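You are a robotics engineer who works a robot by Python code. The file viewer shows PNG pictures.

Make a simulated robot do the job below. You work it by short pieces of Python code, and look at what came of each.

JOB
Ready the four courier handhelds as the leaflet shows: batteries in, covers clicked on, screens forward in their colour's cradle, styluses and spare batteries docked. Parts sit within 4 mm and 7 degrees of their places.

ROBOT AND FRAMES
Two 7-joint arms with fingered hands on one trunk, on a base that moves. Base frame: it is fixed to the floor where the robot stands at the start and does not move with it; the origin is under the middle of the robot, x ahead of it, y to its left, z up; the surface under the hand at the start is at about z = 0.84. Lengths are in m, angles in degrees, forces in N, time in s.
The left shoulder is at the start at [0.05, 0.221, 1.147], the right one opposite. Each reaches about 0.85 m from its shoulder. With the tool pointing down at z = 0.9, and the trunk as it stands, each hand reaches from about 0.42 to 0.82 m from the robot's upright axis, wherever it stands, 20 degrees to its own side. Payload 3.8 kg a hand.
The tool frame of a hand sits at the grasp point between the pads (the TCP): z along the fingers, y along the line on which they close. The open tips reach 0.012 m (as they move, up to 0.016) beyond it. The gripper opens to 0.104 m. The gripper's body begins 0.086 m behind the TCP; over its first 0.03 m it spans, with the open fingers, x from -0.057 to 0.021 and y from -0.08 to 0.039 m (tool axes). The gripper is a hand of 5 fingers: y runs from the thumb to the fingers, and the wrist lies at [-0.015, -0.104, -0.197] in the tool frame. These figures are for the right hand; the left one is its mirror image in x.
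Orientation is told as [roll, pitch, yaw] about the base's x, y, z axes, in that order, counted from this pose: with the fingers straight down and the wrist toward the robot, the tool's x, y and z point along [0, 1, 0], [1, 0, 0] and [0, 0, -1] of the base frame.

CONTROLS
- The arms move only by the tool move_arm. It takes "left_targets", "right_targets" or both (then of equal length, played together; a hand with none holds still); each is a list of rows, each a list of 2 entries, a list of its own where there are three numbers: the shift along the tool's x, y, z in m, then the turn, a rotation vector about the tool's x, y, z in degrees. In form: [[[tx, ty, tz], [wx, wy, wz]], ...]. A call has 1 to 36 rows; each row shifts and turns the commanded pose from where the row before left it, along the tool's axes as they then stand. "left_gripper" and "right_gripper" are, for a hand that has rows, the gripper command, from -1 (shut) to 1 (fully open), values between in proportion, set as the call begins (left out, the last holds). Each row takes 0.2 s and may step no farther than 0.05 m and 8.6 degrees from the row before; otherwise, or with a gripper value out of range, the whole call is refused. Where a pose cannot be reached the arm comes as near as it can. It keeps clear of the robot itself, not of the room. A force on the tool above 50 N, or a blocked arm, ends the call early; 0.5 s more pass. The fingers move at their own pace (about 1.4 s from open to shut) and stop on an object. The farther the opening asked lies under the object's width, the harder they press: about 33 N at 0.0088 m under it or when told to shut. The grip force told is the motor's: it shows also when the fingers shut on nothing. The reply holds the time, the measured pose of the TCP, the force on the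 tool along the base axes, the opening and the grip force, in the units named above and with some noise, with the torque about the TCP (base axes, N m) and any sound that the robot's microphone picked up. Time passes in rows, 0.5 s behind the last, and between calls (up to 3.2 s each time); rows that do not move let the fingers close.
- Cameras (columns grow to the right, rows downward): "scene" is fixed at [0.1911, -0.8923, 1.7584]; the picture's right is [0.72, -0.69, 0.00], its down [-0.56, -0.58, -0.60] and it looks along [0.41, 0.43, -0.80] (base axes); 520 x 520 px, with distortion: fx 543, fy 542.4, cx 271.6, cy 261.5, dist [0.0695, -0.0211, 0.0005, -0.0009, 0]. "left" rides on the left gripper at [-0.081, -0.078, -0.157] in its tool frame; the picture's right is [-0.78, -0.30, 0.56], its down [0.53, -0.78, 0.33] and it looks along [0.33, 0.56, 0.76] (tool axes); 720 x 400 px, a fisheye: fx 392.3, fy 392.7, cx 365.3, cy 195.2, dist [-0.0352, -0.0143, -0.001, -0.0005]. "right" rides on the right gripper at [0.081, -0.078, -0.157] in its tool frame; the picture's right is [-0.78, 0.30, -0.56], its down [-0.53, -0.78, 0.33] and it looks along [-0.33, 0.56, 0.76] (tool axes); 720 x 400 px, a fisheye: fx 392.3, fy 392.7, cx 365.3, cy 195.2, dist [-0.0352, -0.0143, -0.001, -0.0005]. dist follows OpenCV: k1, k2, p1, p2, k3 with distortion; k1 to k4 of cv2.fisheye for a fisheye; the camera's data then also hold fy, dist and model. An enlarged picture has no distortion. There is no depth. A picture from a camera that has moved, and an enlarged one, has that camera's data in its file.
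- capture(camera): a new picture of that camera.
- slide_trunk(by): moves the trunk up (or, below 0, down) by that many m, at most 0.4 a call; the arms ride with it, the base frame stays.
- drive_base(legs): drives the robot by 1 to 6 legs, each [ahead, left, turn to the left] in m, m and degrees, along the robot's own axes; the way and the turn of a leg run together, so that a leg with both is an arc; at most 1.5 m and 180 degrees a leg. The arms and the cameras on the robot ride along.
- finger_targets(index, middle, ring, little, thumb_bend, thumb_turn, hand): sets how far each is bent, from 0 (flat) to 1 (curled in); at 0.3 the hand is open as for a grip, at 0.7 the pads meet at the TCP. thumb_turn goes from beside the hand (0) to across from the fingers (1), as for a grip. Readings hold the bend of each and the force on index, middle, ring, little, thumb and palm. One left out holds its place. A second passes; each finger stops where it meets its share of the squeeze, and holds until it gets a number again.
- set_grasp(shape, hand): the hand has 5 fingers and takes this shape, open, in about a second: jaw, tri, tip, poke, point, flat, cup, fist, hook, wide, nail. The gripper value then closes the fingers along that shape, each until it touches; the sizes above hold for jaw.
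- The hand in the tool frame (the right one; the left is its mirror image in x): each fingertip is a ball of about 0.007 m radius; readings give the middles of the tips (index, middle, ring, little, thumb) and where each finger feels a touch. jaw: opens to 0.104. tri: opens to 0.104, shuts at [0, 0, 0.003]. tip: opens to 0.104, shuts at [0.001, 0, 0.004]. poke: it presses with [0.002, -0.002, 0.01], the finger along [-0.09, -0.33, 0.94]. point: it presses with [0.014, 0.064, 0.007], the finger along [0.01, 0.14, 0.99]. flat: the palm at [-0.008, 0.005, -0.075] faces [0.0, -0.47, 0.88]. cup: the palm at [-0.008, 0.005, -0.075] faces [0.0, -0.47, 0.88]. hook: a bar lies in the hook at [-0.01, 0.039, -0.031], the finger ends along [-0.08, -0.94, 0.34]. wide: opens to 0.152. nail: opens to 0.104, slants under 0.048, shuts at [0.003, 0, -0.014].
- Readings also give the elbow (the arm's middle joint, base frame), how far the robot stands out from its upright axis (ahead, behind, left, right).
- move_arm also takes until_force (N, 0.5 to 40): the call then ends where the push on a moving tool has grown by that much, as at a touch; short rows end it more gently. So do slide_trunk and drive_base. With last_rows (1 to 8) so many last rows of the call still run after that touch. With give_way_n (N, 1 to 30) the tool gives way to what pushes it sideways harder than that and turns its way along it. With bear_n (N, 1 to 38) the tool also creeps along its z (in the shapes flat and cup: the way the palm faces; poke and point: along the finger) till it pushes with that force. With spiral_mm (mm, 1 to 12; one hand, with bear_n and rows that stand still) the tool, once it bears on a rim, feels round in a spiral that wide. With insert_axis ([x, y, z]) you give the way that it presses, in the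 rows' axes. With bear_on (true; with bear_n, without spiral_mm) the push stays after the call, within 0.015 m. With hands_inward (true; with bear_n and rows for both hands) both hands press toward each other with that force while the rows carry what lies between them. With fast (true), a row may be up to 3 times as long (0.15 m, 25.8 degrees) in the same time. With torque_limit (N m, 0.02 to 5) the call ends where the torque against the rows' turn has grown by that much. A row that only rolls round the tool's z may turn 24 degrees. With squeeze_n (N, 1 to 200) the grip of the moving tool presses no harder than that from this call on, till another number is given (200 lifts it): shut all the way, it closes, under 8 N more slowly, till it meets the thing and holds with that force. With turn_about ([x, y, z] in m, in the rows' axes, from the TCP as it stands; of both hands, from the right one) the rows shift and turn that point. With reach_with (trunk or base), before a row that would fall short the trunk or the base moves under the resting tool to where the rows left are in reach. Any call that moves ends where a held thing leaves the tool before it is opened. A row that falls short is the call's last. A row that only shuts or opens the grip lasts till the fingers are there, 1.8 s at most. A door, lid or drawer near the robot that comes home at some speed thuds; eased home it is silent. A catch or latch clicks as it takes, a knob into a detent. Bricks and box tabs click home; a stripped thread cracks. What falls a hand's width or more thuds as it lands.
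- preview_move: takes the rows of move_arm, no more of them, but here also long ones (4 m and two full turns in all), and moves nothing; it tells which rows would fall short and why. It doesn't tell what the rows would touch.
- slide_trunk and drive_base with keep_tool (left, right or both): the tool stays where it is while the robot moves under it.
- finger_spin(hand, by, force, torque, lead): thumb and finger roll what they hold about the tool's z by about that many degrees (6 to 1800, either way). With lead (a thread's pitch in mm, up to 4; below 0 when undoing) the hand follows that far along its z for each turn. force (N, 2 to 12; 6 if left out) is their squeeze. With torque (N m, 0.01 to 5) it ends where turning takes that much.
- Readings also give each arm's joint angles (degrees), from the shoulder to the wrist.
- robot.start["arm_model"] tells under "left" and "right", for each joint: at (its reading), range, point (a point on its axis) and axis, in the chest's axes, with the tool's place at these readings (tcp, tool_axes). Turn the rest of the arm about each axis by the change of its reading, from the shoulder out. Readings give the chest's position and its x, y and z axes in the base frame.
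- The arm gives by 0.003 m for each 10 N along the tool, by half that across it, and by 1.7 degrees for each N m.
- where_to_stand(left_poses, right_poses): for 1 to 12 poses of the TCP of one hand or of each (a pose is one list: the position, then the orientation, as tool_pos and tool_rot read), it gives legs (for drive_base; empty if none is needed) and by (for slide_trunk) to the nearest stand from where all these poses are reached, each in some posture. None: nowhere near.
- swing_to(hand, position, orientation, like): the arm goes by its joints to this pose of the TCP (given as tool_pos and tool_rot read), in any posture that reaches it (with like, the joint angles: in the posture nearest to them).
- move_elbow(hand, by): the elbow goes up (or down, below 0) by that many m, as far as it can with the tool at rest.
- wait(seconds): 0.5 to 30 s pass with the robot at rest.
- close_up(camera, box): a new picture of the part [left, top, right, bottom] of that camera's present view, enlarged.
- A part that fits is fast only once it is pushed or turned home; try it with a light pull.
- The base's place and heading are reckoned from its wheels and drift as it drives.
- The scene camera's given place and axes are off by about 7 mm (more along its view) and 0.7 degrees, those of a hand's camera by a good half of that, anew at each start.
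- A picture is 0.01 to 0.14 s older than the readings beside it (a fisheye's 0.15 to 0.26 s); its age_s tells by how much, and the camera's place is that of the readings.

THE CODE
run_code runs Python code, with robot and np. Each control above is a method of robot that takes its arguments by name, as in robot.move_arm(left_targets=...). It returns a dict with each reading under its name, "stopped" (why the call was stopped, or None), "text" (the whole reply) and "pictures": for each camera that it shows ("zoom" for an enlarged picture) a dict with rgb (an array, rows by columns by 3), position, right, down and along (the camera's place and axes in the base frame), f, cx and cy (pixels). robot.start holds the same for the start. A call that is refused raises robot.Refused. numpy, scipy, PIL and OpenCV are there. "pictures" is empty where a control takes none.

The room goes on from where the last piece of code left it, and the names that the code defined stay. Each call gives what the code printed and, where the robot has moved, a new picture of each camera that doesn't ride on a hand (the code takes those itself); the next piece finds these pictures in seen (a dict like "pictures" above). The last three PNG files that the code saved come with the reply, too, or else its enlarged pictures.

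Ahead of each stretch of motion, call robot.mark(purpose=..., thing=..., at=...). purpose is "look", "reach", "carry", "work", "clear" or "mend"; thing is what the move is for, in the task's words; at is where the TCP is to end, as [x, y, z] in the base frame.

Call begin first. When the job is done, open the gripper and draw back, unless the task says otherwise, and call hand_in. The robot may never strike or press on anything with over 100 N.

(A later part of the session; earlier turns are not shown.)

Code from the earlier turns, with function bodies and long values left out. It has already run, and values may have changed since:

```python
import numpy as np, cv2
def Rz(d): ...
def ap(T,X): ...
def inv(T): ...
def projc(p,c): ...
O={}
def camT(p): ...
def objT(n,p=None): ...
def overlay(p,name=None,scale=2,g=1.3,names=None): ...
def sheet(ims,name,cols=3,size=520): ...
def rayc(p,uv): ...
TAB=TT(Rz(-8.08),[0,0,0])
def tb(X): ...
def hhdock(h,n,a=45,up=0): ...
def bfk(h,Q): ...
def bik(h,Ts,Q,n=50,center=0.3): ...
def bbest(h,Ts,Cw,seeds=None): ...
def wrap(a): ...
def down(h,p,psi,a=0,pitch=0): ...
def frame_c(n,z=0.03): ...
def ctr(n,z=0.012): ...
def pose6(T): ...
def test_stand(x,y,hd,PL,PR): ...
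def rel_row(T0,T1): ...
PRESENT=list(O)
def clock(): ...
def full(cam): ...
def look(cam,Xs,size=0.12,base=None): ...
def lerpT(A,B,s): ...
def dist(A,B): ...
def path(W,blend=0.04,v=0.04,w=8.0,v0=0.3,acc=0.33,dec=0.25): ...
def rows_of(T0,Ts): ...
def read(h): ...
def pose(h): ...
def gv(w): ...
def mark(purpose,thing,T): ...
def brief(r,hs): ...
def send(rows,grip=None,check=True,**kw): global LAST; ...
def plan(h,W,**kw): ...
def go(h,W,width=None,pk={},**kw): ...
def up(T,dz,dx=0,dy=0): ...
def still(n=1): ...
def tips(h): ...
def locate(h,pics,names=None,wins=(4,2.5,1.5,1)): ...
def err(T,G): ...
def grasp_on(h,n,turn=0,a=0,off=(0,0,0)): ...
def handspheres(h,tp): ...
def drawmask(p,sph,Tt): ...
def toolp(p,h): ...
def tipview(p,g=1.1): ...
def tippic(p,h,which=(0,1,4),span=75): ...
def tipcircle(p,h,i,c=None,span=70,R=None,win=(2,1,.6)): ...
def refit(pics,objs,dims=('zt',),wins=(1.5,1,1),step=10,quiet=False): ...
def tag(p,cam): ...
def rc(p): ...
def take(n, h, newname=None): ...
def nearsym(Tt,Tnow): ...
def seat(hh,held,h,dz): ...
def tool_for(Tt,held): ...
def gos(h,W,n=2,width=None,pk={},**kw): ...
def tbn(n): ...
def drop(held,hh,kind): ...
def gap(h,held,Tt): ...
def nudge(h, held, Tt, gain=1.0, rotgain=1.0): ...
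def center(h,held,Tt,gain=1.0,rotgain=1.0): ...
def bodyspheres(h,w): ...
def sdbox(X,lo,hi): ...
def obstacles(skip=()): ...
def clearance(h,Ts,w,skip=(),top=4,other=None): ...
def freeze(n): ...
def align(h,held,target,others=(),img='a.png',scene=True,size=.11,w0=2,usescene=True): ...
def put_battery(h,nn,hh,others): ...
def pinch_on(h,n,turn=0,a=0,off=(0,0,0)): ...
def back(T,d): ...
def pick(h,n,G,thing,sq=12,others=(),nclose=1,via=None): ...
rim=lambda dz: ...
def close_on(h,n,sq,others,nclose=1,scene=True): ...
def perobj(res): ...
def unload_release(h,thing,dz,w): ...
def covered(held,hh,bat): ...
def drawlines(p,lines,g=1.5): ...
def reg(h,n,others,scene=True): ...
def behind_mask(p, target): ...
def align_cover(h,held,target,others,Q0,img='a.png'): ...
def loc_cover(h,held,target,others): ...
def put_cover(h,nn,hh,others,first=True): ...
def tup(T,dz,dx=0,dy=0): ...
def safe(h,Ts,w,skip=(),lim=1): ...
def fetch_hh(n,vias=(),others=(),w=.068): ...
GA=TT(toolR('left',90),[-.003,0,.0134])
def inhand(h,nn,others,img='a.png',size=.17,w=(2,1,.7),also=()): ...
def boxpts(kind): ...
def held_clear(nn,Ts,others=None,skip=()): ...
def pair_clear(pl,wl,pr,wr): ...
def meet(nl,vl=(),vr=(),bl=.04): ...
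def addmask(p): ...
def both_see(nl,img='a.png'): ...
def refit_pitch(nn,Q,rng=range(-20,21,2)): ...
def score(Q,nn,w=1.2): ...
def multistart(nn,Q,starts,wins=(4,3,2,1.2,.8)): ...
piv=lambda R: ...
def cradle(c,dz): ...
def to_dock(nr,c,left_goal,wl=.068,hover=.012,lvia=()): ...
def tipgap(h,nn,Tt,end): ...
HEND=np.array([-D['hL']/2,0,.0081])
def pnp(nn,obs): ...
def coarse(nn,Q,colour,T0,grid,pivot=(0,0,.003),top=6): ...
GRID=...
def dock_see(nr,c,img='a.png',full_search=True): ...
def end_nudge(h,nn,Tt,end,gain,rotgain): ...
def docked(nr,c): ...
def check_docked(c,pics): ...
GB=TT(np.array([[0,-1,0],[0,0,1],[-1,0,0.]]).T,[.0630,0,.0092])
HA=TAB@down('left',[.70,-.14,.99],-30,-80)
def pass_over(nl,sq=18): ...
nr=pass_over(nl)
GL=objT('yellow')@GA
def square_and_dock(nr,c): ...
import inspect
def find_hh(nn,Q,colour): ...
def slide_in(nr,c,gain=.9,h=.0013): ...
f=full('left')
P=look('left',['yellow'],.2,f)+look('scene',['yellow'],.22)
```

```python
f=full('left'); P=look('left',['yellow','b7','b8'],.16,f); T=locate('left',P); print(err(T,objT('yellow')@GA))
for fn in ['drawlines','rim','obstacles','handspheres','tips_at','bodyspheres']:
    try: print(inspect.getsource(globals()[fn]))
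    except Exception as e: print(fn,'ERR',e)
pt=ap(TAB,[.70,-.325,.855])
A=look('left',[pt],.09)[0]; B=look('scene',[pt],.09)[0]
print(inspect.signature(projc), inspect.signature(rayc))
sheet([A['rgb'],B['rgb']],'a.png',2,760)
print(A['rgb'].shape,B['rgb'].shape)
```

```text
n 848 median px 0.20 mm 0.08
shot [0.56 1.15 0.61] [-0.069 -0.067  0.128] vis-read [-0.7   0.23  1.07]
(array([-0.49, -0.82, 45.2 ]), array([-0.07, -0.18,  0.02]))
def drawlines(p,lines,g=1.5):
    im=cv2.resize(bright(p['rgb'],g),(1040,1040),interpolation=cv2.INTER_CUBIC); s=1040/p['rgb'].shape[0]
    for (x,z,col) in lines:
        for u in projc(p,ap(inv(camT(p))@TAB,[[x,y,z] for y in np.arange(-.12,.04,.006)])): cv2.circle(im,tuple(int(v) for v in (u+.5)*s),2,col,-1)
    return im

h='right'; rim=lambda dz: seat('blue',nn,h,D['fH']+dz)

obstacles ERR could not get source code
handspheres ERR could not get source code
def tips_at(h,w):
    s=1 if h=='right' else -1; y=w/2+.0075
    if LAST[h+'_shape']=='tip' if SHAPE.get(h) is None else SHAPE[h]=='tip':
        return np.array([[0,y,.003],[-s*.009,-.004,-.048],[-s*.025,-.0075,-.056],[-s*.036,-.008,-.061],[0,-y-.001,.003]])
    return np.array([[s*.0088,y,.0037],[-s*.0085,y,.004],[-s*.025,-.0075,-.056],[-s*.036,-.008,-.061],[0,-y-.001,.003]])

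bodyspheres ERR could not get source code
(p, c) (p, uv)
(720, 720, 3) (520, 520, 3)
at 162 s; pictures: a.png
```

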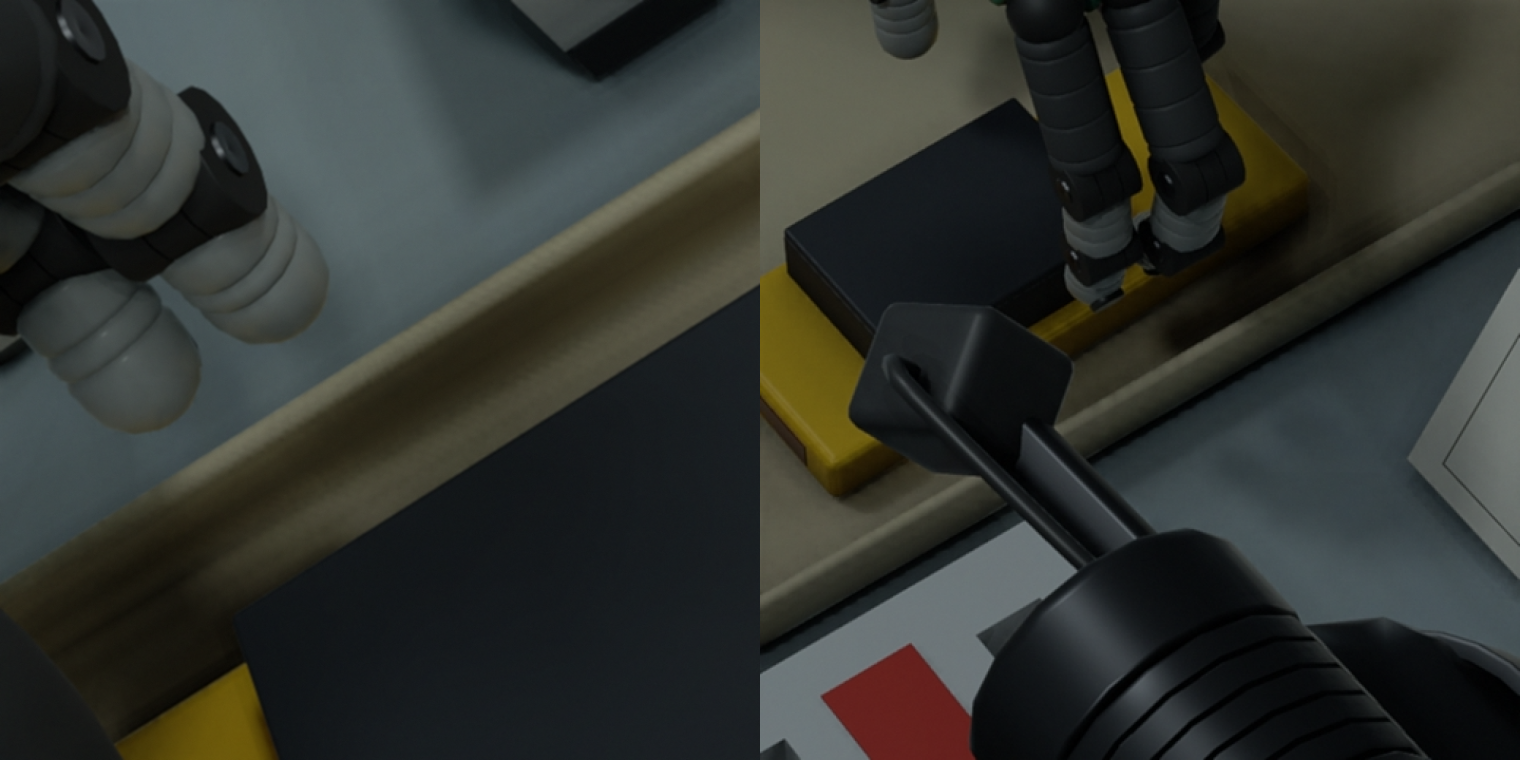

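```python
def yz_line(p,uvs,s):
    C=inv(TAB)@camT(p); o=C[:3,3]; out=[]
    for uv in uvs:
        d=C[:3,:3]@np.ravel(rayc(p,np.array([uv])*s))
        out.append([ (o+d*(z-o[2])/d[2]).round(4)[:2].tolist() for z in(.85,.855,.86,.865)])
    return out
print('left outer'); [print(x) for x in yz_line(A,[(0,585),(380,345),(759,110)],720/760)]
print('scene inner'); [print(x) for x in yz_line(B,[(0,595),(400,365),(759,160)],520/760)]
print('scene outer'); [print(x) for x in yz_line(B,[(0,640),(400,410),(759,202)],520/760)]
GL=objT('yellow')@GA; print((inv(TAB)@GL).round(4))
for w in(.062,.066,.07): print(w,clearance('left',GL,w,['yellow']))
```

```text
left outer
Traceback (most recent call last):
  File "code99", line 7, in <module>
    print('left outer'); [print(x) for x in yz_line(A,[(0,585),(380,345),(759,110)],720/760)]
                                            ~~~~~~~^^^^^^^^^^^^^^^^^^^^^^^^^^^^^^^^^^^^^^^^^
  File "code99", line 4, in yz_line
    d=C[:3,:3]@np.ravel(rayc(p,np.array([uv])*s))
      ~~~~~~~~^~~~~~~~~~~~~~~~~~~~~~~~~~~~~~~~~~~
ValueError: matmul: Input operand 1 has a mismatch in its core dimension 0, with gufunc signature (n?,k),(k,m?)->(n?,m?) (size 1 is different from 3)
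at 162 s; pictures: none, as the robot has not moved
```

```python
def pray(p,uv):
    C=camT(p); return C[:3,3], C[:3,:3]@np.array([(uv[0]-p['cx'])/p['f'],(uv[1]-p['cy'])/p['f'],1.0])
def yz_line(p,uvs,s):
    out=[]
    for uv in uvs:
        o,d=pray(p,np.array(uv)*s)
        out.append([ tb(o+d*(z-o[2])/d[2]).round(4)[:2].tolist() for z in(.85,.855,.86,.865)])
    return out
print(projc(A,ap(inv(camT(A)),[pt])), A['cx'],A['cy'],A['f'])
print('left outer'); [print(x) for x in yz_line(A,[(0,585),(380,345),(759,110)],720/760)]
print('scene inner'); [print(x) for x in yz_line(B,[(0,595),(400,365),(759,160)],520/760)]
print('scene outer'); [print(x) for x in yz_line(B,[(0,640),(400,410),(759,202)],520/760)]
GL=objT('yellow')@GA; print((inv(TAB)@GL).round(4))
for w in(.062,.066,.07): print(w,clearance('left',GL,w,['yellow']))
```

```text
[[361.184  362.1514]] 242.9 290.6 2014.4
left outer
[[0.7646, -0.333], [0.7611, -0.3298], [0.7577, -0.3266], [0.7542, -0.3233]]
[[0.7004, -0.333], [0.6984, -0.3297], [0.6965, -0.3265], [0.6946, -0.3233]]
[[0.6458, -0.3324], [0.6451, -0.3292], [0.6445, -0.326], [0.6438, -0.3228]]
scene inner
[[0.5949, -0.3171], [0.5934, -0.3201], [0.5918, -0.3231], [0.5903, -0.3261]]
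[[0.7096, -0.3173], [0.7074, -0.3202], [0.7052, -0.3232], [0.7031, -0.3262]]
[[0.8195, -0.3177], [0.8167, -0.3207], [0.814, -0.3236], [0.8112, -0.3266]]
scene outer
[[0.5882, -0.3276], [0.5867, -0.3305], [0.5852, -0.3335], [0.5837, -0.3364]]
[[0.7018, -0.3281], [0.6996, -0.331], [0.6975, -0.3339], [0.6954, -0.3368]]
[[0.8112, -0.3282], [0.8085, -0.3311], [0.8058, -0.334], [0.803, -0.3369]]
[[ 0.9996  0.0268  0.      0.6992]
 [ 0.0268 -0.9996  0.     -0.2718]
 [ 0.      0.     -1.      0.8576]
 [ 0.      0.      0.      1.    ]]
0.062 {'rim': -0.7, 'top': 1.4, 'dock': 31.8, 'leaflet': 61.9}
0.066 {'rim': -2.6, 'top': 1.4, 'dock': 30.4, 'leaflet': 60.3}
0.07 {'rim': -4.5, 'top': 1.4, 'dock': 29.1, 'leaflet': 58.8}
at 162 s; pictures: none, as the robot has not moved
```

```python
GL=tup(objT('yellow')@GA,.0005,0,.002); TL=pose('left'); TR=pose('right')
print(clearance('left',GL,.063,['yellow']))
docked(nr,'green')
pr=[TR,TR,up(TR,.008),up(TR,.02),up(TR,.033),up(TR,.042),up(TR,.046)]
pl=[lerpT(TL,GL,s) for s in(.08,.28,.52,.74,.9,.975,1)]
print(clearance('right',pr,.042,['greenD']))
mark('reach','yellow handheld',GL)
r=send({'left':rows_of(TL,pl),'right':rows_of(TR,pr)},{'left':.063,'right':.042})
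```

```text
{'rim': 0.9, 'top': 1.9, 'dock': 33.0, 'leaflet': 63.2}
{'blueD': 20.1, 'dock': 96.4, 'shelf': 129.7, 'top': 132.5}
t=164.2 stopped=None
 left pos [0.6562, -0.364, 0.859] rot [0.1, -0.3, -96.4] F [-0.4, 0.6, 2.8] tq [-0.15, -0.02, -0.04] w 0.0632 grip 0.0 ff [0.0, 2.3, 0.1, 0.1, 0.1, 0.1] q [85, -3, -84, 49, 99, -56, -41]
 right pos [0.5471, -0.6546, 1.0355] rot [-0.2, 0.0, -7.8] F [1.0, 0.2, -0.3] tq [0.0, 0.02, 0.01] w 0.0407 grip 0.1 ff [0.0, 0.0, 0.1, 0.1, 0.0, 0.0] q [27, 71, 10, 99, 72, -84, 3]
 # left_touch: [-, [0.0083, 0.053, -0.0019], -, -, -]
 # left joints allow a turn about the tool's z of: [10.0, -110.0]
 # right joints allow a turn about the tool's z of: [70.0, -80.0]
at 164 s; pictures: scene
```

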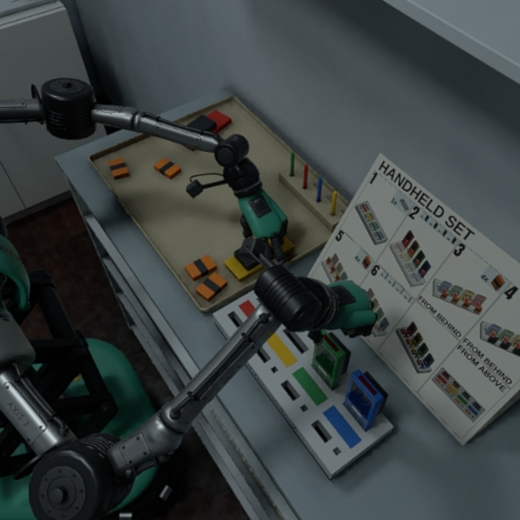

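```python
nl,Q=close_on('left','yellow',25,['b7','b8'],nclose=2)
f=full('right'); dT=objT('dock')
P=look('right',[ap(dT,[0,y,0]) for y in(-.04,.04,.12)],.13,f)
for p in P: p['skip']=[n for n in p['objs'] if n!='dock']
locate('right',P)
Q2=look('right',['greenD'],.17,f)+look('scene',['greenD'],.19)
check_docked('green',Q2)
sheet([overlay(p,g=1.5) for p in Q+Q2],'a.png',2,620)
```

```text
t=165.7 stopped=None
 left pos [0.6569, -0.3657, 0.857] rot [0.1, -0.2, -96.4] F [0.1, -0.5, -0.7] tq [-0.03, 0.0, 0.01] w 0.0473 grip 24.4 ff [12.1, 12.2, 0.1, 0.0, 24.3, 0.0] q [85, -3, -84, 49, 99, -56, -41]
 # left_mean force: [-0.03, 0.12, 0.95]
 # left_touch: [[-0.009, 0.0295, 0.0042], [0.0076, 0.028, 0.0034], -, -, [-0.0004, -0.0288, 0.0024]]
 # right_mean force: [0.06, 0.17, 0.11]
 # left joints allow a turn about the tool's z of: [10.0, -110.0]
n 722 median px 0.19 mm 0.06
shot [0.47 1.09 0.41] [ 0.08  -0.02   0.009] vis-read [-1.4   2.08  1.15]
n 216 median px 0.17 mm 0.03
in hand [-0.0035  0.0002  0.0146] moved (array([ 0.24,  2.05, -0.61]), array([-0.08, -0.11,  0.83]))
n 1627 median px 0.19 mm 0.06
shot [ 0.3   1.48 -0.25] [ 0.065  0.033 -0.085] vis-read [-1.19 -0.06 -1.06]
n 195 median px 0.24 mm 0.07
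{('right', 'greenD'): (114, 0.07), ('scene', 'greenD'): (81, 0.07)}
green centre off mm [0.  0.  2.4] tilt [-0.3  0.   1.3]
at 166 s; pictures: scene, a.png
```

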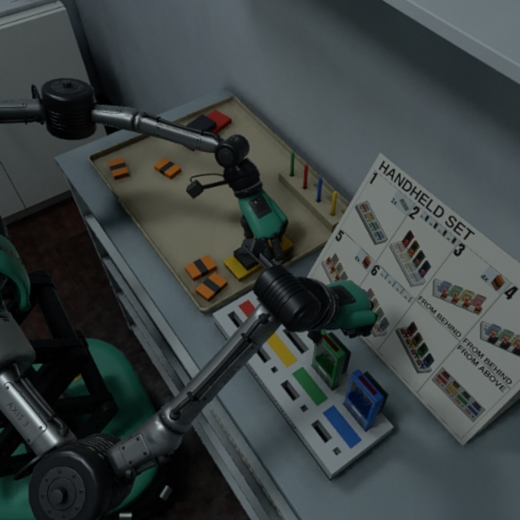

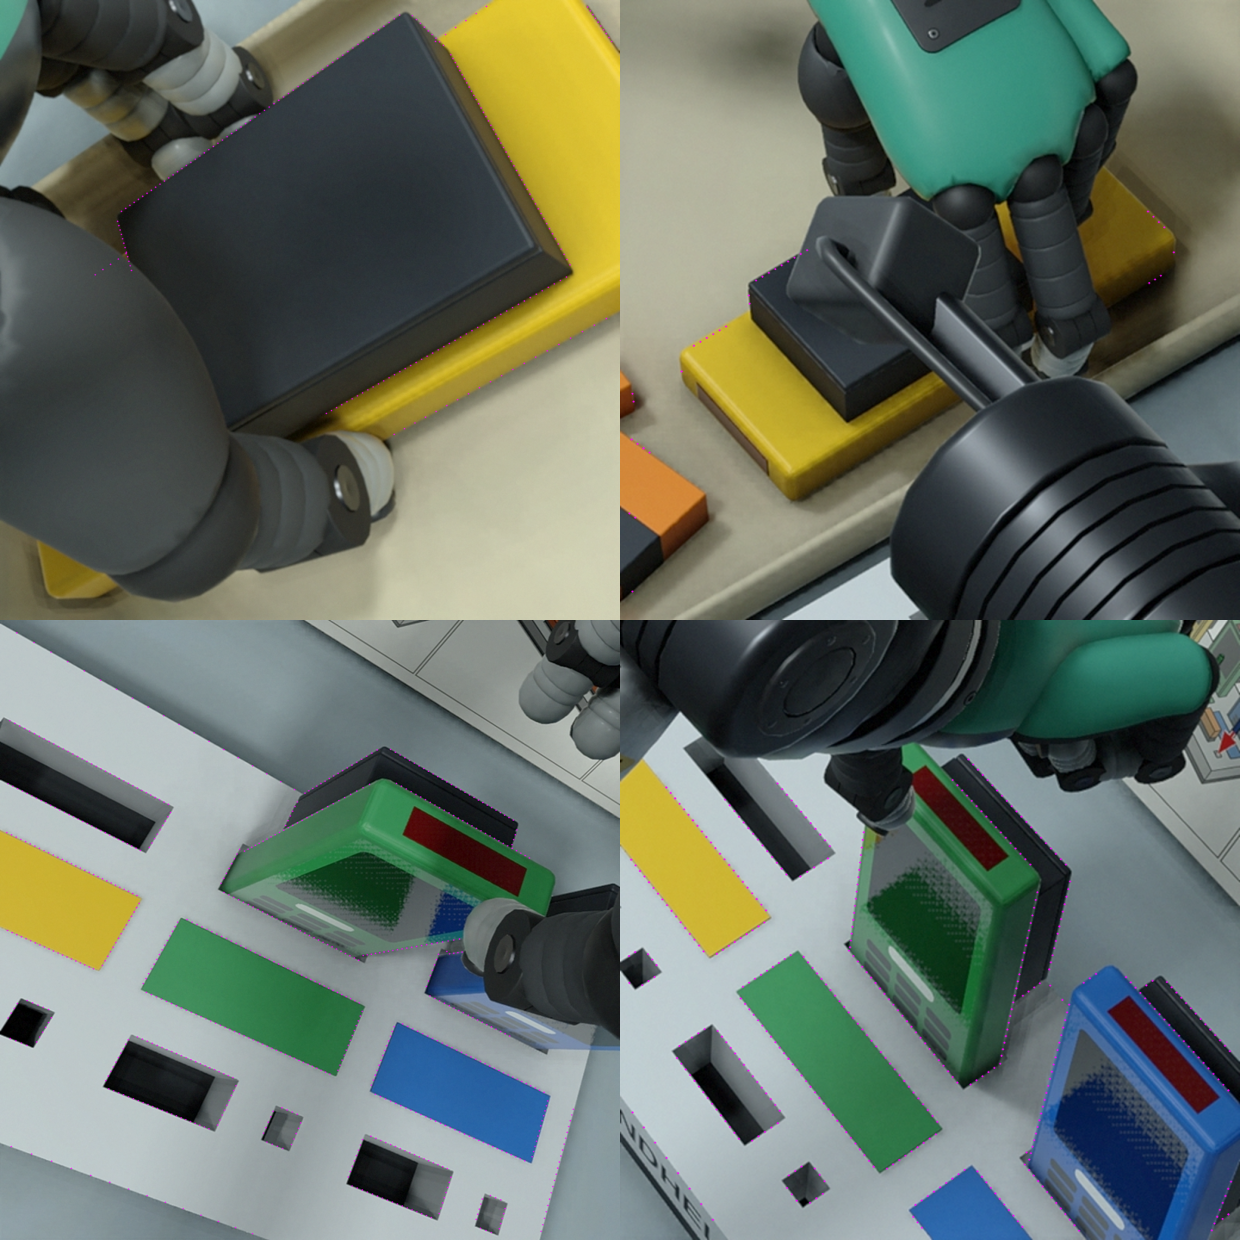

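```python
TL=pose('left'); TR=pose('right'); B=HA@O[nl]['T']@GB
np.set_printoptions(suppress=True,precision=4)
for T in(TL,HA,TR,back(B,.075),B): print((inv(TAB)@T)[:3].round(3))
def meet_plan(nl,vl=(),vr=(),bl=.04):
    TL=pose('left'); TR=pose('right'); B=HA@O[nl]['T']@GB
    pl=path([TL]+list(vl)+[HA],blend=bl,w=7); pr=path([TR]+list(vr)+[back(B,.075),back(B,.035)],blend=[.05]*len(vr)+[.025],v=.035)
    n0=len(pr)
    if len(pr)<len(pl)+2: pr=[TR]*(len(pl)+2-len(pr))+pr
    c1=held_clear(nl,pl[2:],('right',pr[2:],.05)); c2=pair_clear(pl,.055,pr,.076); c3=clearance('left',pl[2:],.055); c4=clearance('right',pr[2:],.05); print(len(pl),n0,len(pr),c1,c2,c3,c4)
    return pl,pr
mid=lerpT(up(TL,.06),HA,.45); mid[2,3]=.975
pl,pr=meet_plan(nl,vl=[up(TL,.06),mid],vr=[])
```

```text
[[ 1.     0.028  0.001  0.7  ]
 [ 0.028 -1.    -0.004 -0.27 ]
 [ 0.001  0.004 -1.     0.858]]
[[ 0.087  0.866 -0.492  0.7  ]
 [ 0.15  -0.5   -0.853 -0.14 ]
 [-0.985  0.    -0.174  0.99 ]]
[[-0.002  1.    -0.002  0.631]
 [ 1.     0.002 -0.001 -0.573]
 [-0.001 -0.002 -1.     1.035]]
[[-0.866  0.495  0.076  0.687]
 [ 0.5    0.851  0.158 -0.167]
 [ 0.014  0.175 -0.984  1.128]]
[[-0.866  0.495  0.076  0.692]
 [ 0.5    0.851  0.158 -0.155]
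 [ 0.014  0.175 -0.984  1.055]]
18 16 20 {'hand': 42.3, 'b7': 56.4, 'top': 56.5, 'rim': 57.8} 72.9 {'rim': 58.1, 'top': 65.5, 'dock': 68.2, 'sty': 92.9} {'shelf': 2.9, 'greenD': 32.6, 'blueD': 58.5, 'dock': 142.4}
at 166 s; pictures: none, as the robot has not moved
```

```python
def meet(nl,vl=(),vr=(),bl=.04,hb=.062):
    TL=pose('left'); TR=pose('right'); B=HA@O[nl]['T']@GB
    pl=path([TL]+list(vl)+[HA],blend=bl,w=7); pr=path([TR]+list(vr)+[back(B,hb),back(B,.035)],blend=[.05]*len(vr)+[.02],v=.032)
    if len(pr)<len(pl)+2: pr=[TR]*(len(pl)+2-len(pr))+pr
    c1=held_clear(nl,pl[2:],('right',pr[2:],.05)); c2=pair_clear(pl,.055,pr,.076); c3=clearance('left',pl[2:],.055); c4=clearance('right',pr[2:],.05); print(len(pl),len(pr),c1,c2,c3,c4)
    assert min(c1.values())>5 and c2>10 and min(c3.values())>5 and min(c4.values())>3
    mark('carry','%s handheld to the right hand'%nl[:-1],HA)
    return send({'left':rows_of(TL,pl),'right':rows_of(TR,pr)+still(2)},{'right':.042})
r=meet(nl,vl=[up(TL,.06),mid])
Q=both_see(nl)
```

```text
18 20 {'hand': 38.8, 'b7': 56.4, 'top': 56.5, 'rim': 57.8} 72.9 {'rim': 58.1, 'top': 65.5, 'dock': 68.2, 'sty': 92.9} {'shelf': 5.5, 'greenD': 32.6, 'blueD': 58.5, 'dock': 142.4}
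t=170.2 stopped=None
 left pos [0.6753, -0.2369, 0.99] rot [-80.1, -0.1, -38.0] F [-0.7, -1.1, -3.3] tq [0.05, 0.01, 0.0] w 0.0464 grip 24.7 ff [12.6, 12.2, 0.1, 0.0, 24.8, 0.0] q [62, 34, -60, 81, 136, -42, 6]
 right pos [0.6631, -0.2546, 1.0899] rot [0.4, -10.1, 51.9] F [-0.4, 0.3, 0.2] tq [-0.02, -0.02, -0.02] w 0.0407 grip 0.0 ff [0.1, 0.1, 0.0, 0.1, 0.1, 0.0] q [70, 29, -31, 98, 77, -88, -12]
 # left_mean force: [-0.37, -0.48, -2.33]
 # left_touch: [[-0.0086, 0.0289, 0.0038], [0.0093, 0.0281, 0.0038], -, -, [0.0003, -0.0291, 0.0037]]
 # right_mean force: [0.27, -0.32, 0.02]
 # left joints allow a turn about the tool's z of: [70.0, -120.0]
 # right joints allow a turn about the tool's z of: [200.0, -100.0]
n 807 median px 0.26 mm 0.06
shot [-0.7  -0.7   0.07] [-0.24  -0.023 -0.013] vis-read [-0.63  1.86 -0.02]
n 376 median px 0.18 mm 0.05
shot [ 0.48 -0.02  0.8 ] [ 0.038  0.16  -0.043] vis-read [-0.68  0.45 -1.59]
n 282 median px 0.33 mm 0.09
{('left', 'yellowh'): (153, 0.12), ('right', 'yellowh'): (129, 0.05)}
slip (array([ 0.18, -0.18,  0.09]), array([ 0.01, -0.35, -0.04]))
at 170 s; pictures: scene, a.png
```

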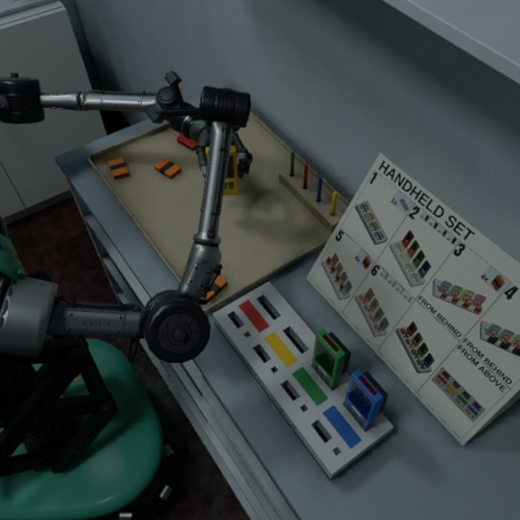

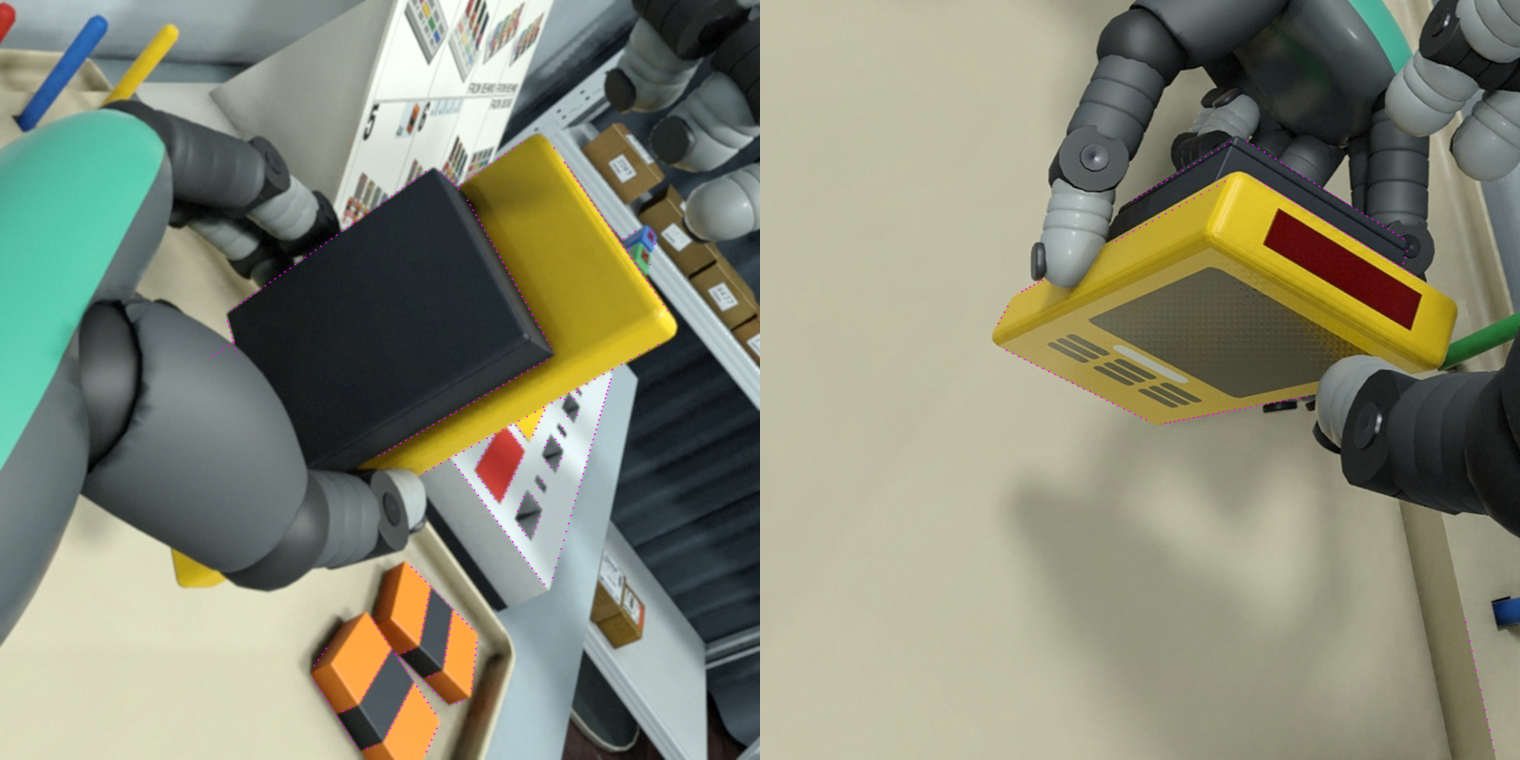

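```python
nr=pass_over(nl)
print((inv(TAB)@objT('red')).round(3))
print((inv(TAB)@objT('red')@GA).round(3))
```

```text
t=171.7 stopped=None
 right pos [0.6663, -0.2492, 1.0548] rot [1.3, -9.7, 52.0] F [0.6, 0.3, 0.2] tq [-0.03, 0.01, -0.01] w 0.0407 grip 0.0 ff [0.1, 0.0, 0.0, 0.0, 0.1, 0.0] q [66, 29, -32, 98, 76, -85, -14]
 # left_touch: [[-0.0094, 0.0293, 0.0046], [0.009, 0.028, 0.0043], -, -, [-0.0007, -0.0291, 0.003]]
 # right joints allow a turn about the tool's z of: [200.0, -110.0]
t=173.4 stopped=None
 right pos [0.6652, -0.2497, 1.055] rot [1.3, -9.7, 52.0] F [0.8, 0.8, 0.2] tq [-0.01, -0.05, 0.0] w 0.0108 grip 18.1 ff [7.9, 8.6, 0.1, 0.1, 16.1, 0.0] q [66, 29, -32, 98, 76, -85, -14]
 # left_mean force: [-0.05, -0.31, -2.37]
 # left_touch: [[-0.0082, 0.0296, 0.0042], [0.009, 0.0285, 0.004], -, -, [0.0007, -0.0288, 0.0035]]
 # right_mean force: [0.11, 0.43, 0.23]
 # right_touch: [[0.0076, 0.0073, 0.0046], [-0.0085, 0.0069, 0.0033], -, -, [0.0, -0.0095, 0.0026]]
 # right joints allow a turn about the tool's z of: [200.0, -110.0]
left force [0.1, -1.4, -1.6] [12.9, 12.7, 0.0, 0.1, 25.0, 0.1] [[ 0.0076  0.0112  0.0036]
 [-0.0086  0.0107  0.004 ]
 [ 0.0005 -0.0143  0.0022]]
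t=174.9 stopped=None
 left pos [0.6753, -0.237, 0.9904] rot [-80.1, -0.1, -38.0] F [-0.4, 0.1, -0.3] tq [0.02, -0.02, 0.01] w 0.0745 grip 0.1 ff [0.0, 0.1, 0.0, 0.1, 0.0, 0.1] q [62, 34, -60, 81, 136, -42, 6]
 # left_mean force: [-0.06, -0.42, -0.59]
 # right_mean force: [0.29, 0.32, 0.1]
 # right_touch: [[0.0074, 0.0072, 0.0042], [-0.0092, 0.006, 0.0038], -, -, [0.0003, -0.0091, 0.0032]]
 # left joints allow a turn about the tool's z of: [70.0, -120.0]
right force [0.6, 0.9, -1.2] [7.8, 8.4, 0.0, 0.0, 16.5, 0.0] [[ 0.0076  0.0112  0.0036]
 [-0.0089  0.0104  0.0042]
 [ 0.0005 -0.0143  0.0022]]
n 1010 median px 0.32 mm 0.07
shot [-0.75 -0.89 -0.51] [-0.274 -0.024 -0.013] vis-read [-0.48  2.29  0.27]
n 383 median px 0.21 mm 0.06
shot [ 0.38  0.19 -0.83] [ 0.001  0.014 -0.058] vis-read [ 1.18  1.19 -1.17]
coarse [ 0.     -0.0015  0.001   1.      0.      3.    ] [67. 67. 65. 64.]
[213, 213, 213, 213, 176]
n 246 median px 0.26 mm 0.07
{('left', 'yellowr'): (123, 0.07), ('right', 'yellowr'): (123, 0.07)}
in hand vs plan (array([ 0.32, -2.72, -0.61]), array([ 1.71, -0.57,  0.88]))
[[-0.964  0.266  0.     0.811]
 [-0.266 -0.964  0.     0.141]
 [ 0.     0.     1.     0.844]
 [ 0.     0.     0.     1.   ]]
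[[ 0.964  0.266  0.     0.814]
 [ 0.266 -0.964  0.     0.142]
 [ 0.     0.    -1.     0.858]
 [ 0.     0.     0.     1.   ]]
at 175 s; pictures: scene, a.png
```

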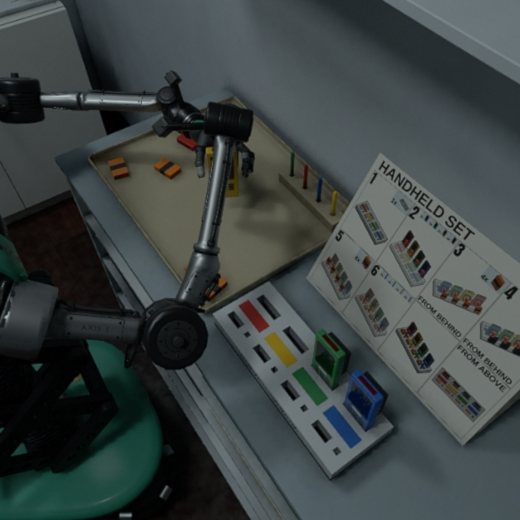

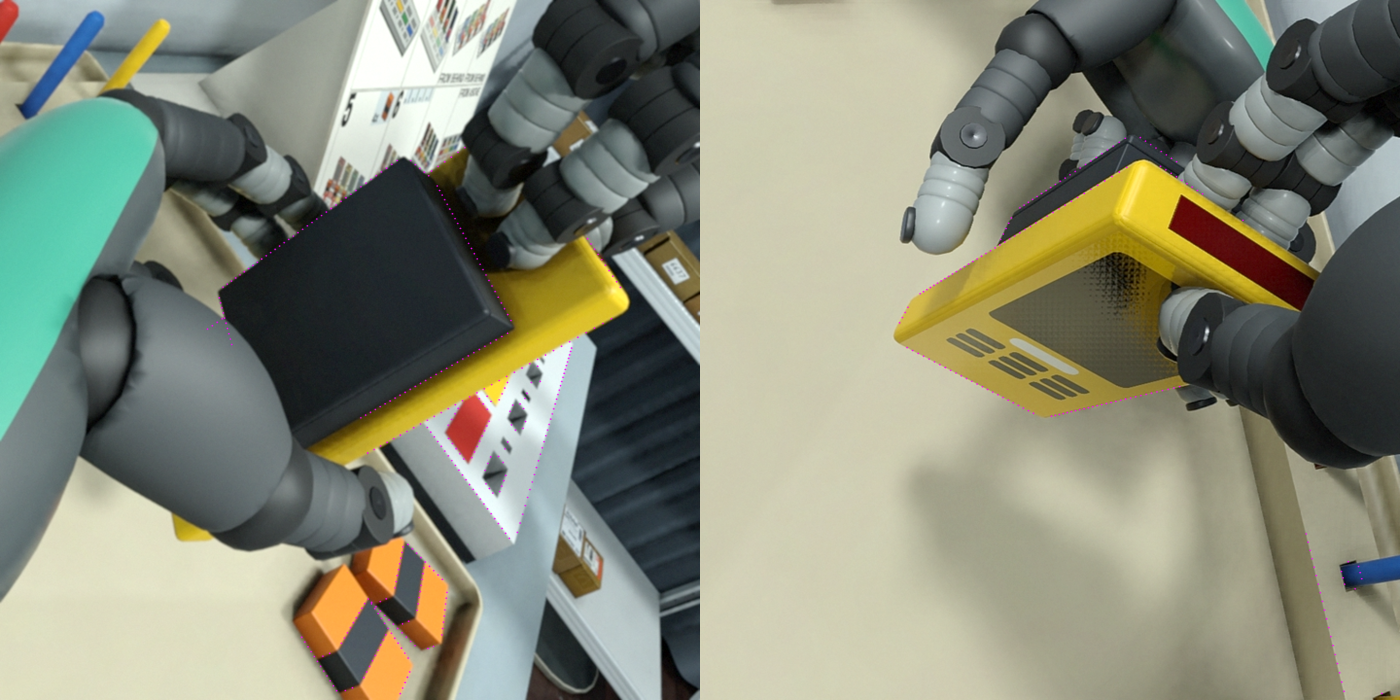

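```python
GR=objT('red')@GA
print(clearance('left',GR,.068,['red']))
r=to_dock(nr,'yellow',[up(GR,.09),up(GR,.045)],hover=.006)
d,a=dock_see(nr,'yellow')
```

```text
{'top': 1.4, 'rim': 7.9, 'wall': 82.9, 'b3': 124.2}
18 13 {'dock': 6.0, 'greenD': 27.9, 'top': 42.1, 'rim': 58.8} 49.7 {'red': 20.9, 'rim': 36.4, 'top': 46.4, 'wall': 82.1} {'shelf': 44.1, 'greenD': 45.3, 'blueD': 103.3, 'dock': 129.6}
t=179.0 stopped=None
 left pos [0.827, 0.0258, 0.9019] rot [0.0, 0.0, -82.7] F [1.6, 0.1, -0.1] tq [-0.03, 0.04, 0.0] w 0.0744 grip 0.2 ff [0.0, 0.0, 0.0, 0.0, 0.1, 0.1] q [83, 36, -66, 48, 105, -76, -66]
 right pos [0.5543, -0.5719, 1.0232] rot [0.6, -1.5, -7.2] F [0.3, -0.1, -2.4] tq [-0.02, 0.01, -0.01] w 0.0099 grip 17.9 ff [7.4, 8.7, 0.1, 0.0, 16.3, 0.0] q [22, 69, 9, 114, 69, -82, 16]
 # right_touch: [[0.0075, 0.0074, 0.0034], [-0.0093, 0.0053, 0.004], -, -, [0.0004, -0.0098, 0.0034]]
 # left joints allow a turn about the tool's z of: [10.0, -180.0]
 # right joints allow a turn about the tool's z of: [60.0, -110.0]
n 1242 median px 0.17 mm 0.05
shot [-0.24  0.99 -1.04] [0.003 0.006 0.011] vis-read [ 0.02  0.2  -1.  ]
coarse [0.    0.    0.001 2.    0.    0.   ] [77. 77. 75. 74.]
[186, 186, 186, 186, 142]
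n 200 median px 0.32 mm 0.09
{('right', 'yellowr'): (122, 0.09), ('scene', 'yellowr'): (78, 0.11)}
in hand vs plan (array([-0.03, -2.68, -0.21]), array([ 1.26, -1.02,  1.28]))
change in hand (array([-0.35,  0.04,  0.4 ]), array([-0.45, -0.46,  0.4 ]))
end off mm [-1.31 -1.77  6.47] tilt deg [-0.44 -0.17 -0.4 ]
at 179 s; pictures: scene, a.png
```

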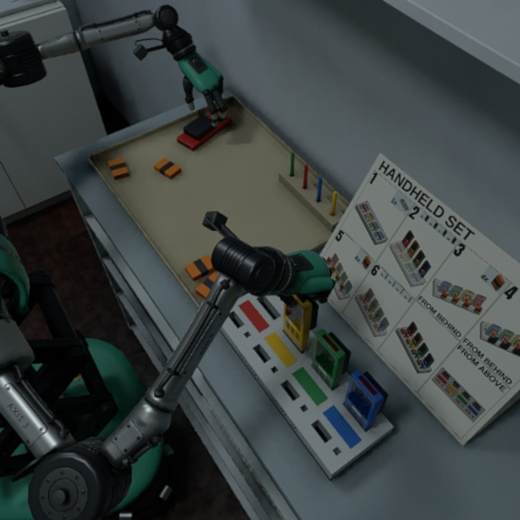

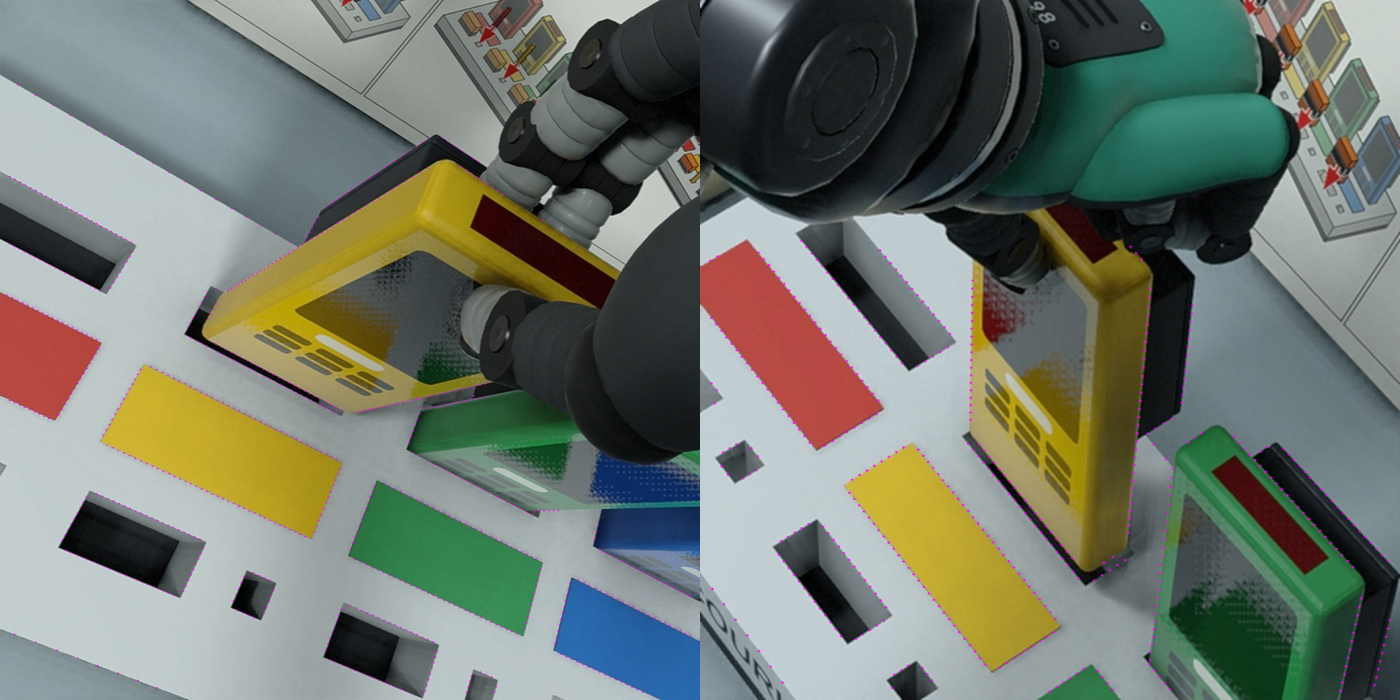

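```python
def square_and_dock(nr,c,gain=.9):
    T0=pose('right'); G=end_nudge('right',nr,cradle(c,.0022),HEND,gain,.8)
    r=send({'right':rows_of(T0,[lerpT(T0,G,.6),G])+still(2)},check=False)
    d,a=dock_see(nr,c)
    if max(abs(d[0]),abs(d[1]))>.9 or abs(a[2])>.9 or max(abs(a[0]),abs(a[1]))>1.5: print('not centred'); return d,a
    return slide_in(nr,c,h=min(.0013,d[2]/1000))
d,a=square_and_dock(nr,'yellow')
```

```text
t=179.9 stopped=None
 right pos [0.5569, -0.5714, 1.0185] rot [1.0, -1.7, -7.2] F [-1.8, -0.9, -1.4] tq [0.02, 0.0, 0.01] w 0.0099 grip 18.4 ff [7.5, 8.8, 0.1, 0.1, 16.3, 0.0] q [22, 69, 9, 113, 68, -82, 16]
 # left_mean force: [0.18, 0.25, -0.06]
 # right_mean force: [0.18, -0.1, -2.58]
 # right_touch: [[0.0085, 0.007, 0.004], [-0.0093, 0.006, 0.004], -, -, [0.0001, -0.0097, 0.0034]]
 # right joints allow a turn about the tool's z of: [70.0, -110.0]
n 1243 median px 0.16 mm 0.05
shot [-0.11  0.97 -1.09] [ 0.039 -0.046 -0.087] vis-read [-0.74  0.35 -0.69]
coarse [0.    0.    0.001 2.    0.    0.   ] [79. 77. 76. 74.]
[183, 182, 182, 182, 182]
n 197 median px 0.24 mm 0.07
{('right', 'yellowr'): (121, 0.06), ('scene', 'yellowr'): (76, 0.1)}
in hand vs plan (array([-0.06, -2.3 ,  0.65]), array([ 1.4 , -0.82,  1.47]))
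change in hand (array([-0.02,  0.37,  0.87]), array([0.14, 0.21, 0.2 ]))
end off mm [1.13 0.23 1.19] tilt deg [ 0.14 -0.23 -0.57]
not centred
at 180 s; pictures: scene, a.png
```

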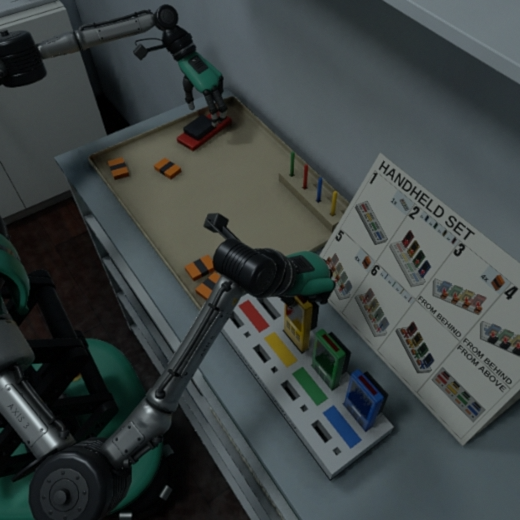

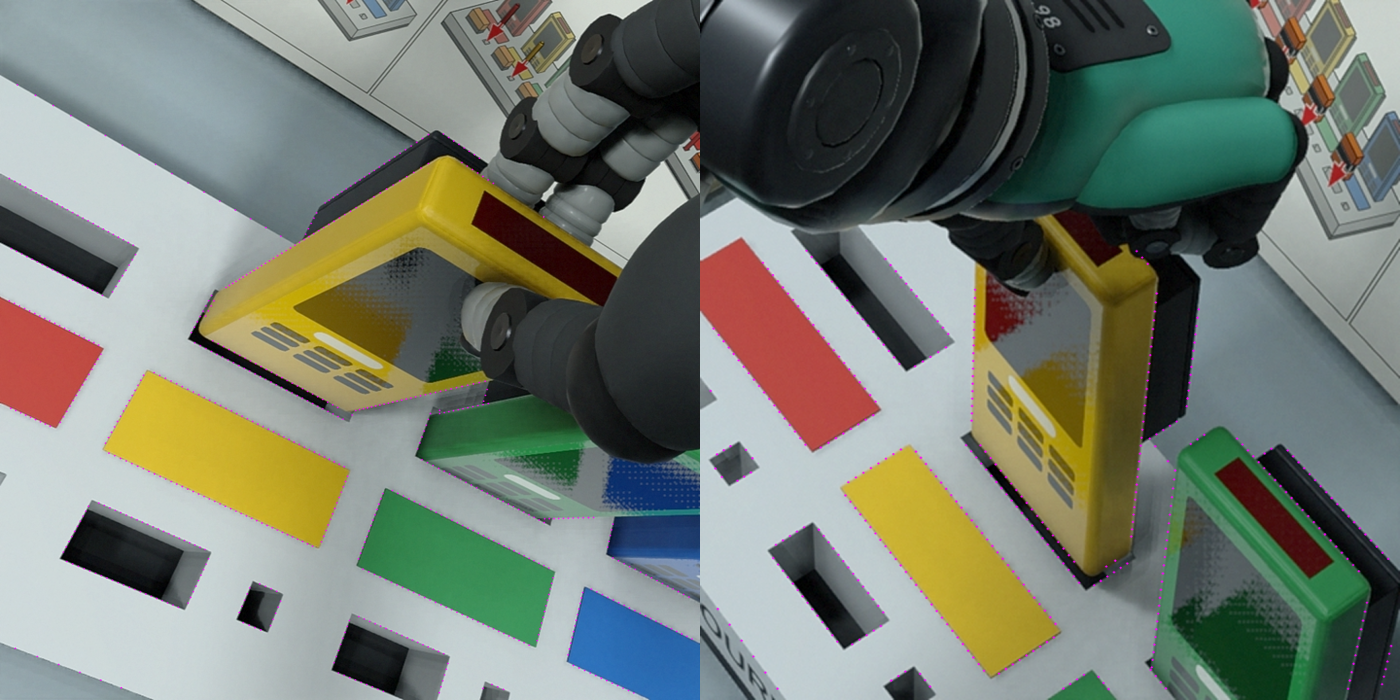

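```python
d,a=slide_in(nr,'yellow',gain=.85,h=.0012)
```

```text
t=181.5 stopped=stopped in row 6 (right hand): the force on the tool changed by as much as was asked; the commanded pose now lies on the row's line, as far along as the tool got
 right pos [0.5563, -0.5717, 1.0166] rot [0.9, -1.8, -6.6] F [1.3, -0.3, -2.1] tq [0.03, 0.0, 0.06] w 0.0101 grip 18.2 ff [7.5, 9.4, 0.0, 0.0, 17.0, 0.0] q [21, 69, 10, 113, 68, -81, 15]
 # right_touch: [[0.0077, 0.0073, 0.0034], [-0.0086, 0.0057, 0.0037], -, -, [0.0003, -0.0097, 0.0027]]
 # right joints allow a turn about the tool's z of: [70.0, -170.0]
 # stopped in row 6 (right hand): the force on the tool changed by as much as was asked; the commanded pose now lies on the row's line, as far along as the tool got
n 1230 median px 0.22 mm 0.06
shot [-1.75  0.9  -1.05] [ 0.052 -0.09   0.015] vis-read [-0.85  0.65 -0.9 ]
n 198 median px 0.29 mm 0.08
{('right', 'yellowr'): (119, 0.08), ('scene', 'yellowr'): (79, 0.1)}
change in hand (array([-0.76, -0.07, -0.56]), array([-0.15, -0.96,  0.53]))
end off mm [ 0.53 -1.96 -0.34] tilt deg [-0.82 -0.38 -0.64]
at 182 s; pictures: scene, a.png
```

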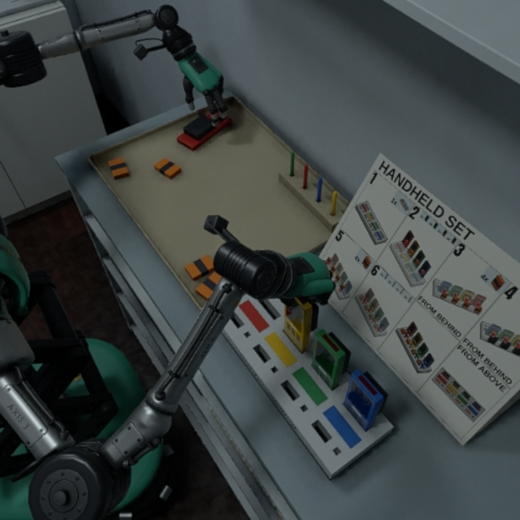

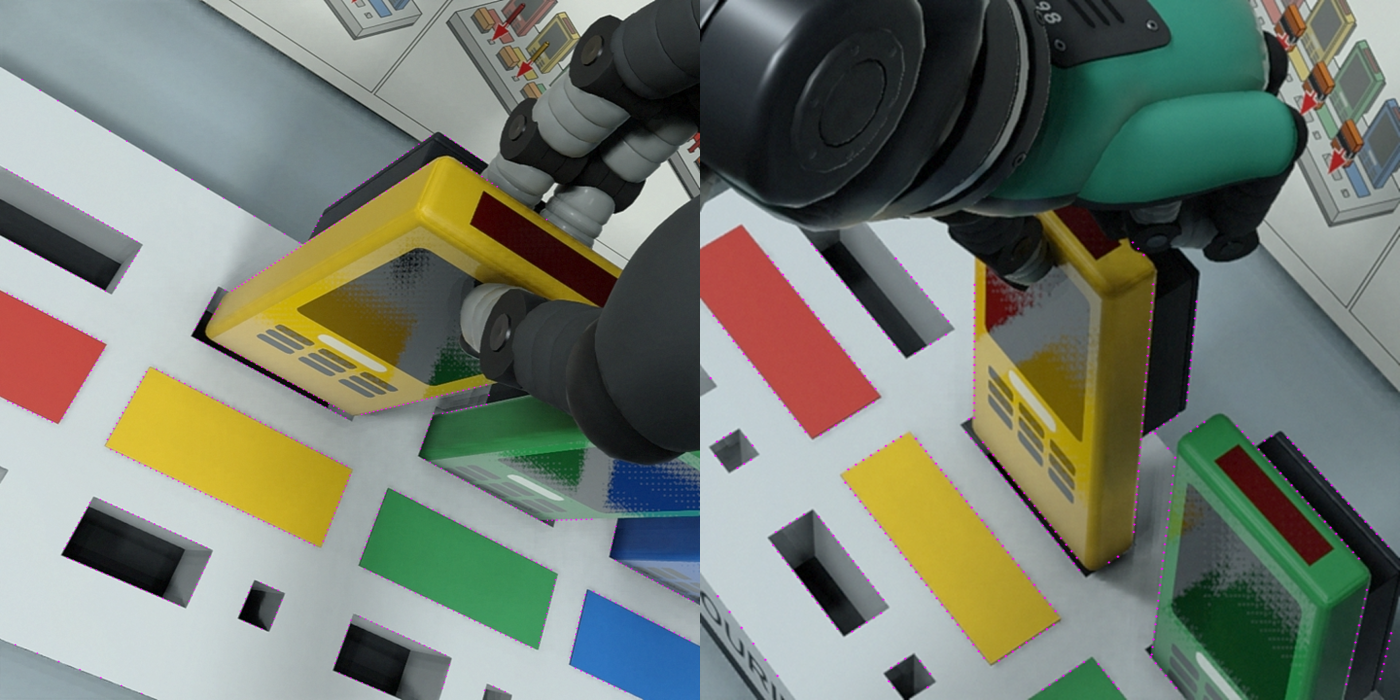

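```python
T0=pose('right'); G=tup(T0,0,-.0004,.0022); G[:3,:3]=Rz(.4)[:3,:3]@G[:3,:3]
mark('mend','yellow handheld into its cradle',up(G,-.028))
r=send({'right':rows_of(T0,[G,G]+[up(G,-d) for d in(.001,.003,.006,.011,.016,.021,.025,.028,.031,.033)])+still(1)},until_force=4)
d,a=dock_see(nr,'yellow',full_search=False)
```

```text
t=183.2 stopped=stopped in row 6 (right hand): the force on the tool changed by as much as was asked; the commanded pose now lies on the row's line, as far along as the tool got
 right pos [0.5554, -0.5692, 1.0148] rot [1.1, -1.1, -6.3] F [0.0, 0.6, -2.6] tq [0.01, -0.02, 0.0] w 0.0101 grip 17.8 ff [7.5, 9.6, 0.0, 0.1, 16.9, 0.0] q [21, 69, 9, 113, 69, -82, 15]
 # right_touch: [[0.0077, 0.0071, 0.0044], [-0.0089, 0.006, 0.0044], -, -, [0.0002, -0.0097, 0.0029]]
 # right joints allow a turn about the tool's z of: [70.0, -170.0]
 # stopped in row 6 (right hand): the force on the tool changed by as much as was asked; the commanded pose now lies on the row's line, as far along as the tool got
n 1205 median px 0.19 mm 0.05
shot [ 0.53  0.81 -1.04] [-0.047  0.085 -0.103] vis-read [-0.23  0.74 -0.21]
n 175 median px 0.28 mm 0.08
{('right', 'yellowr'): (114, 0.06), ('scene', 'yellowr'): (61, 0.13)}
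change in hand (array([-0.51,  0.58,  1.26]), array([ 0.02,  0.17, -0.31]))
end off mm [-0.63  0.71 -2.7 ] tilt deg [-0.49  0.11  0.16]
at 183 s; pictures: scene, a.png
```

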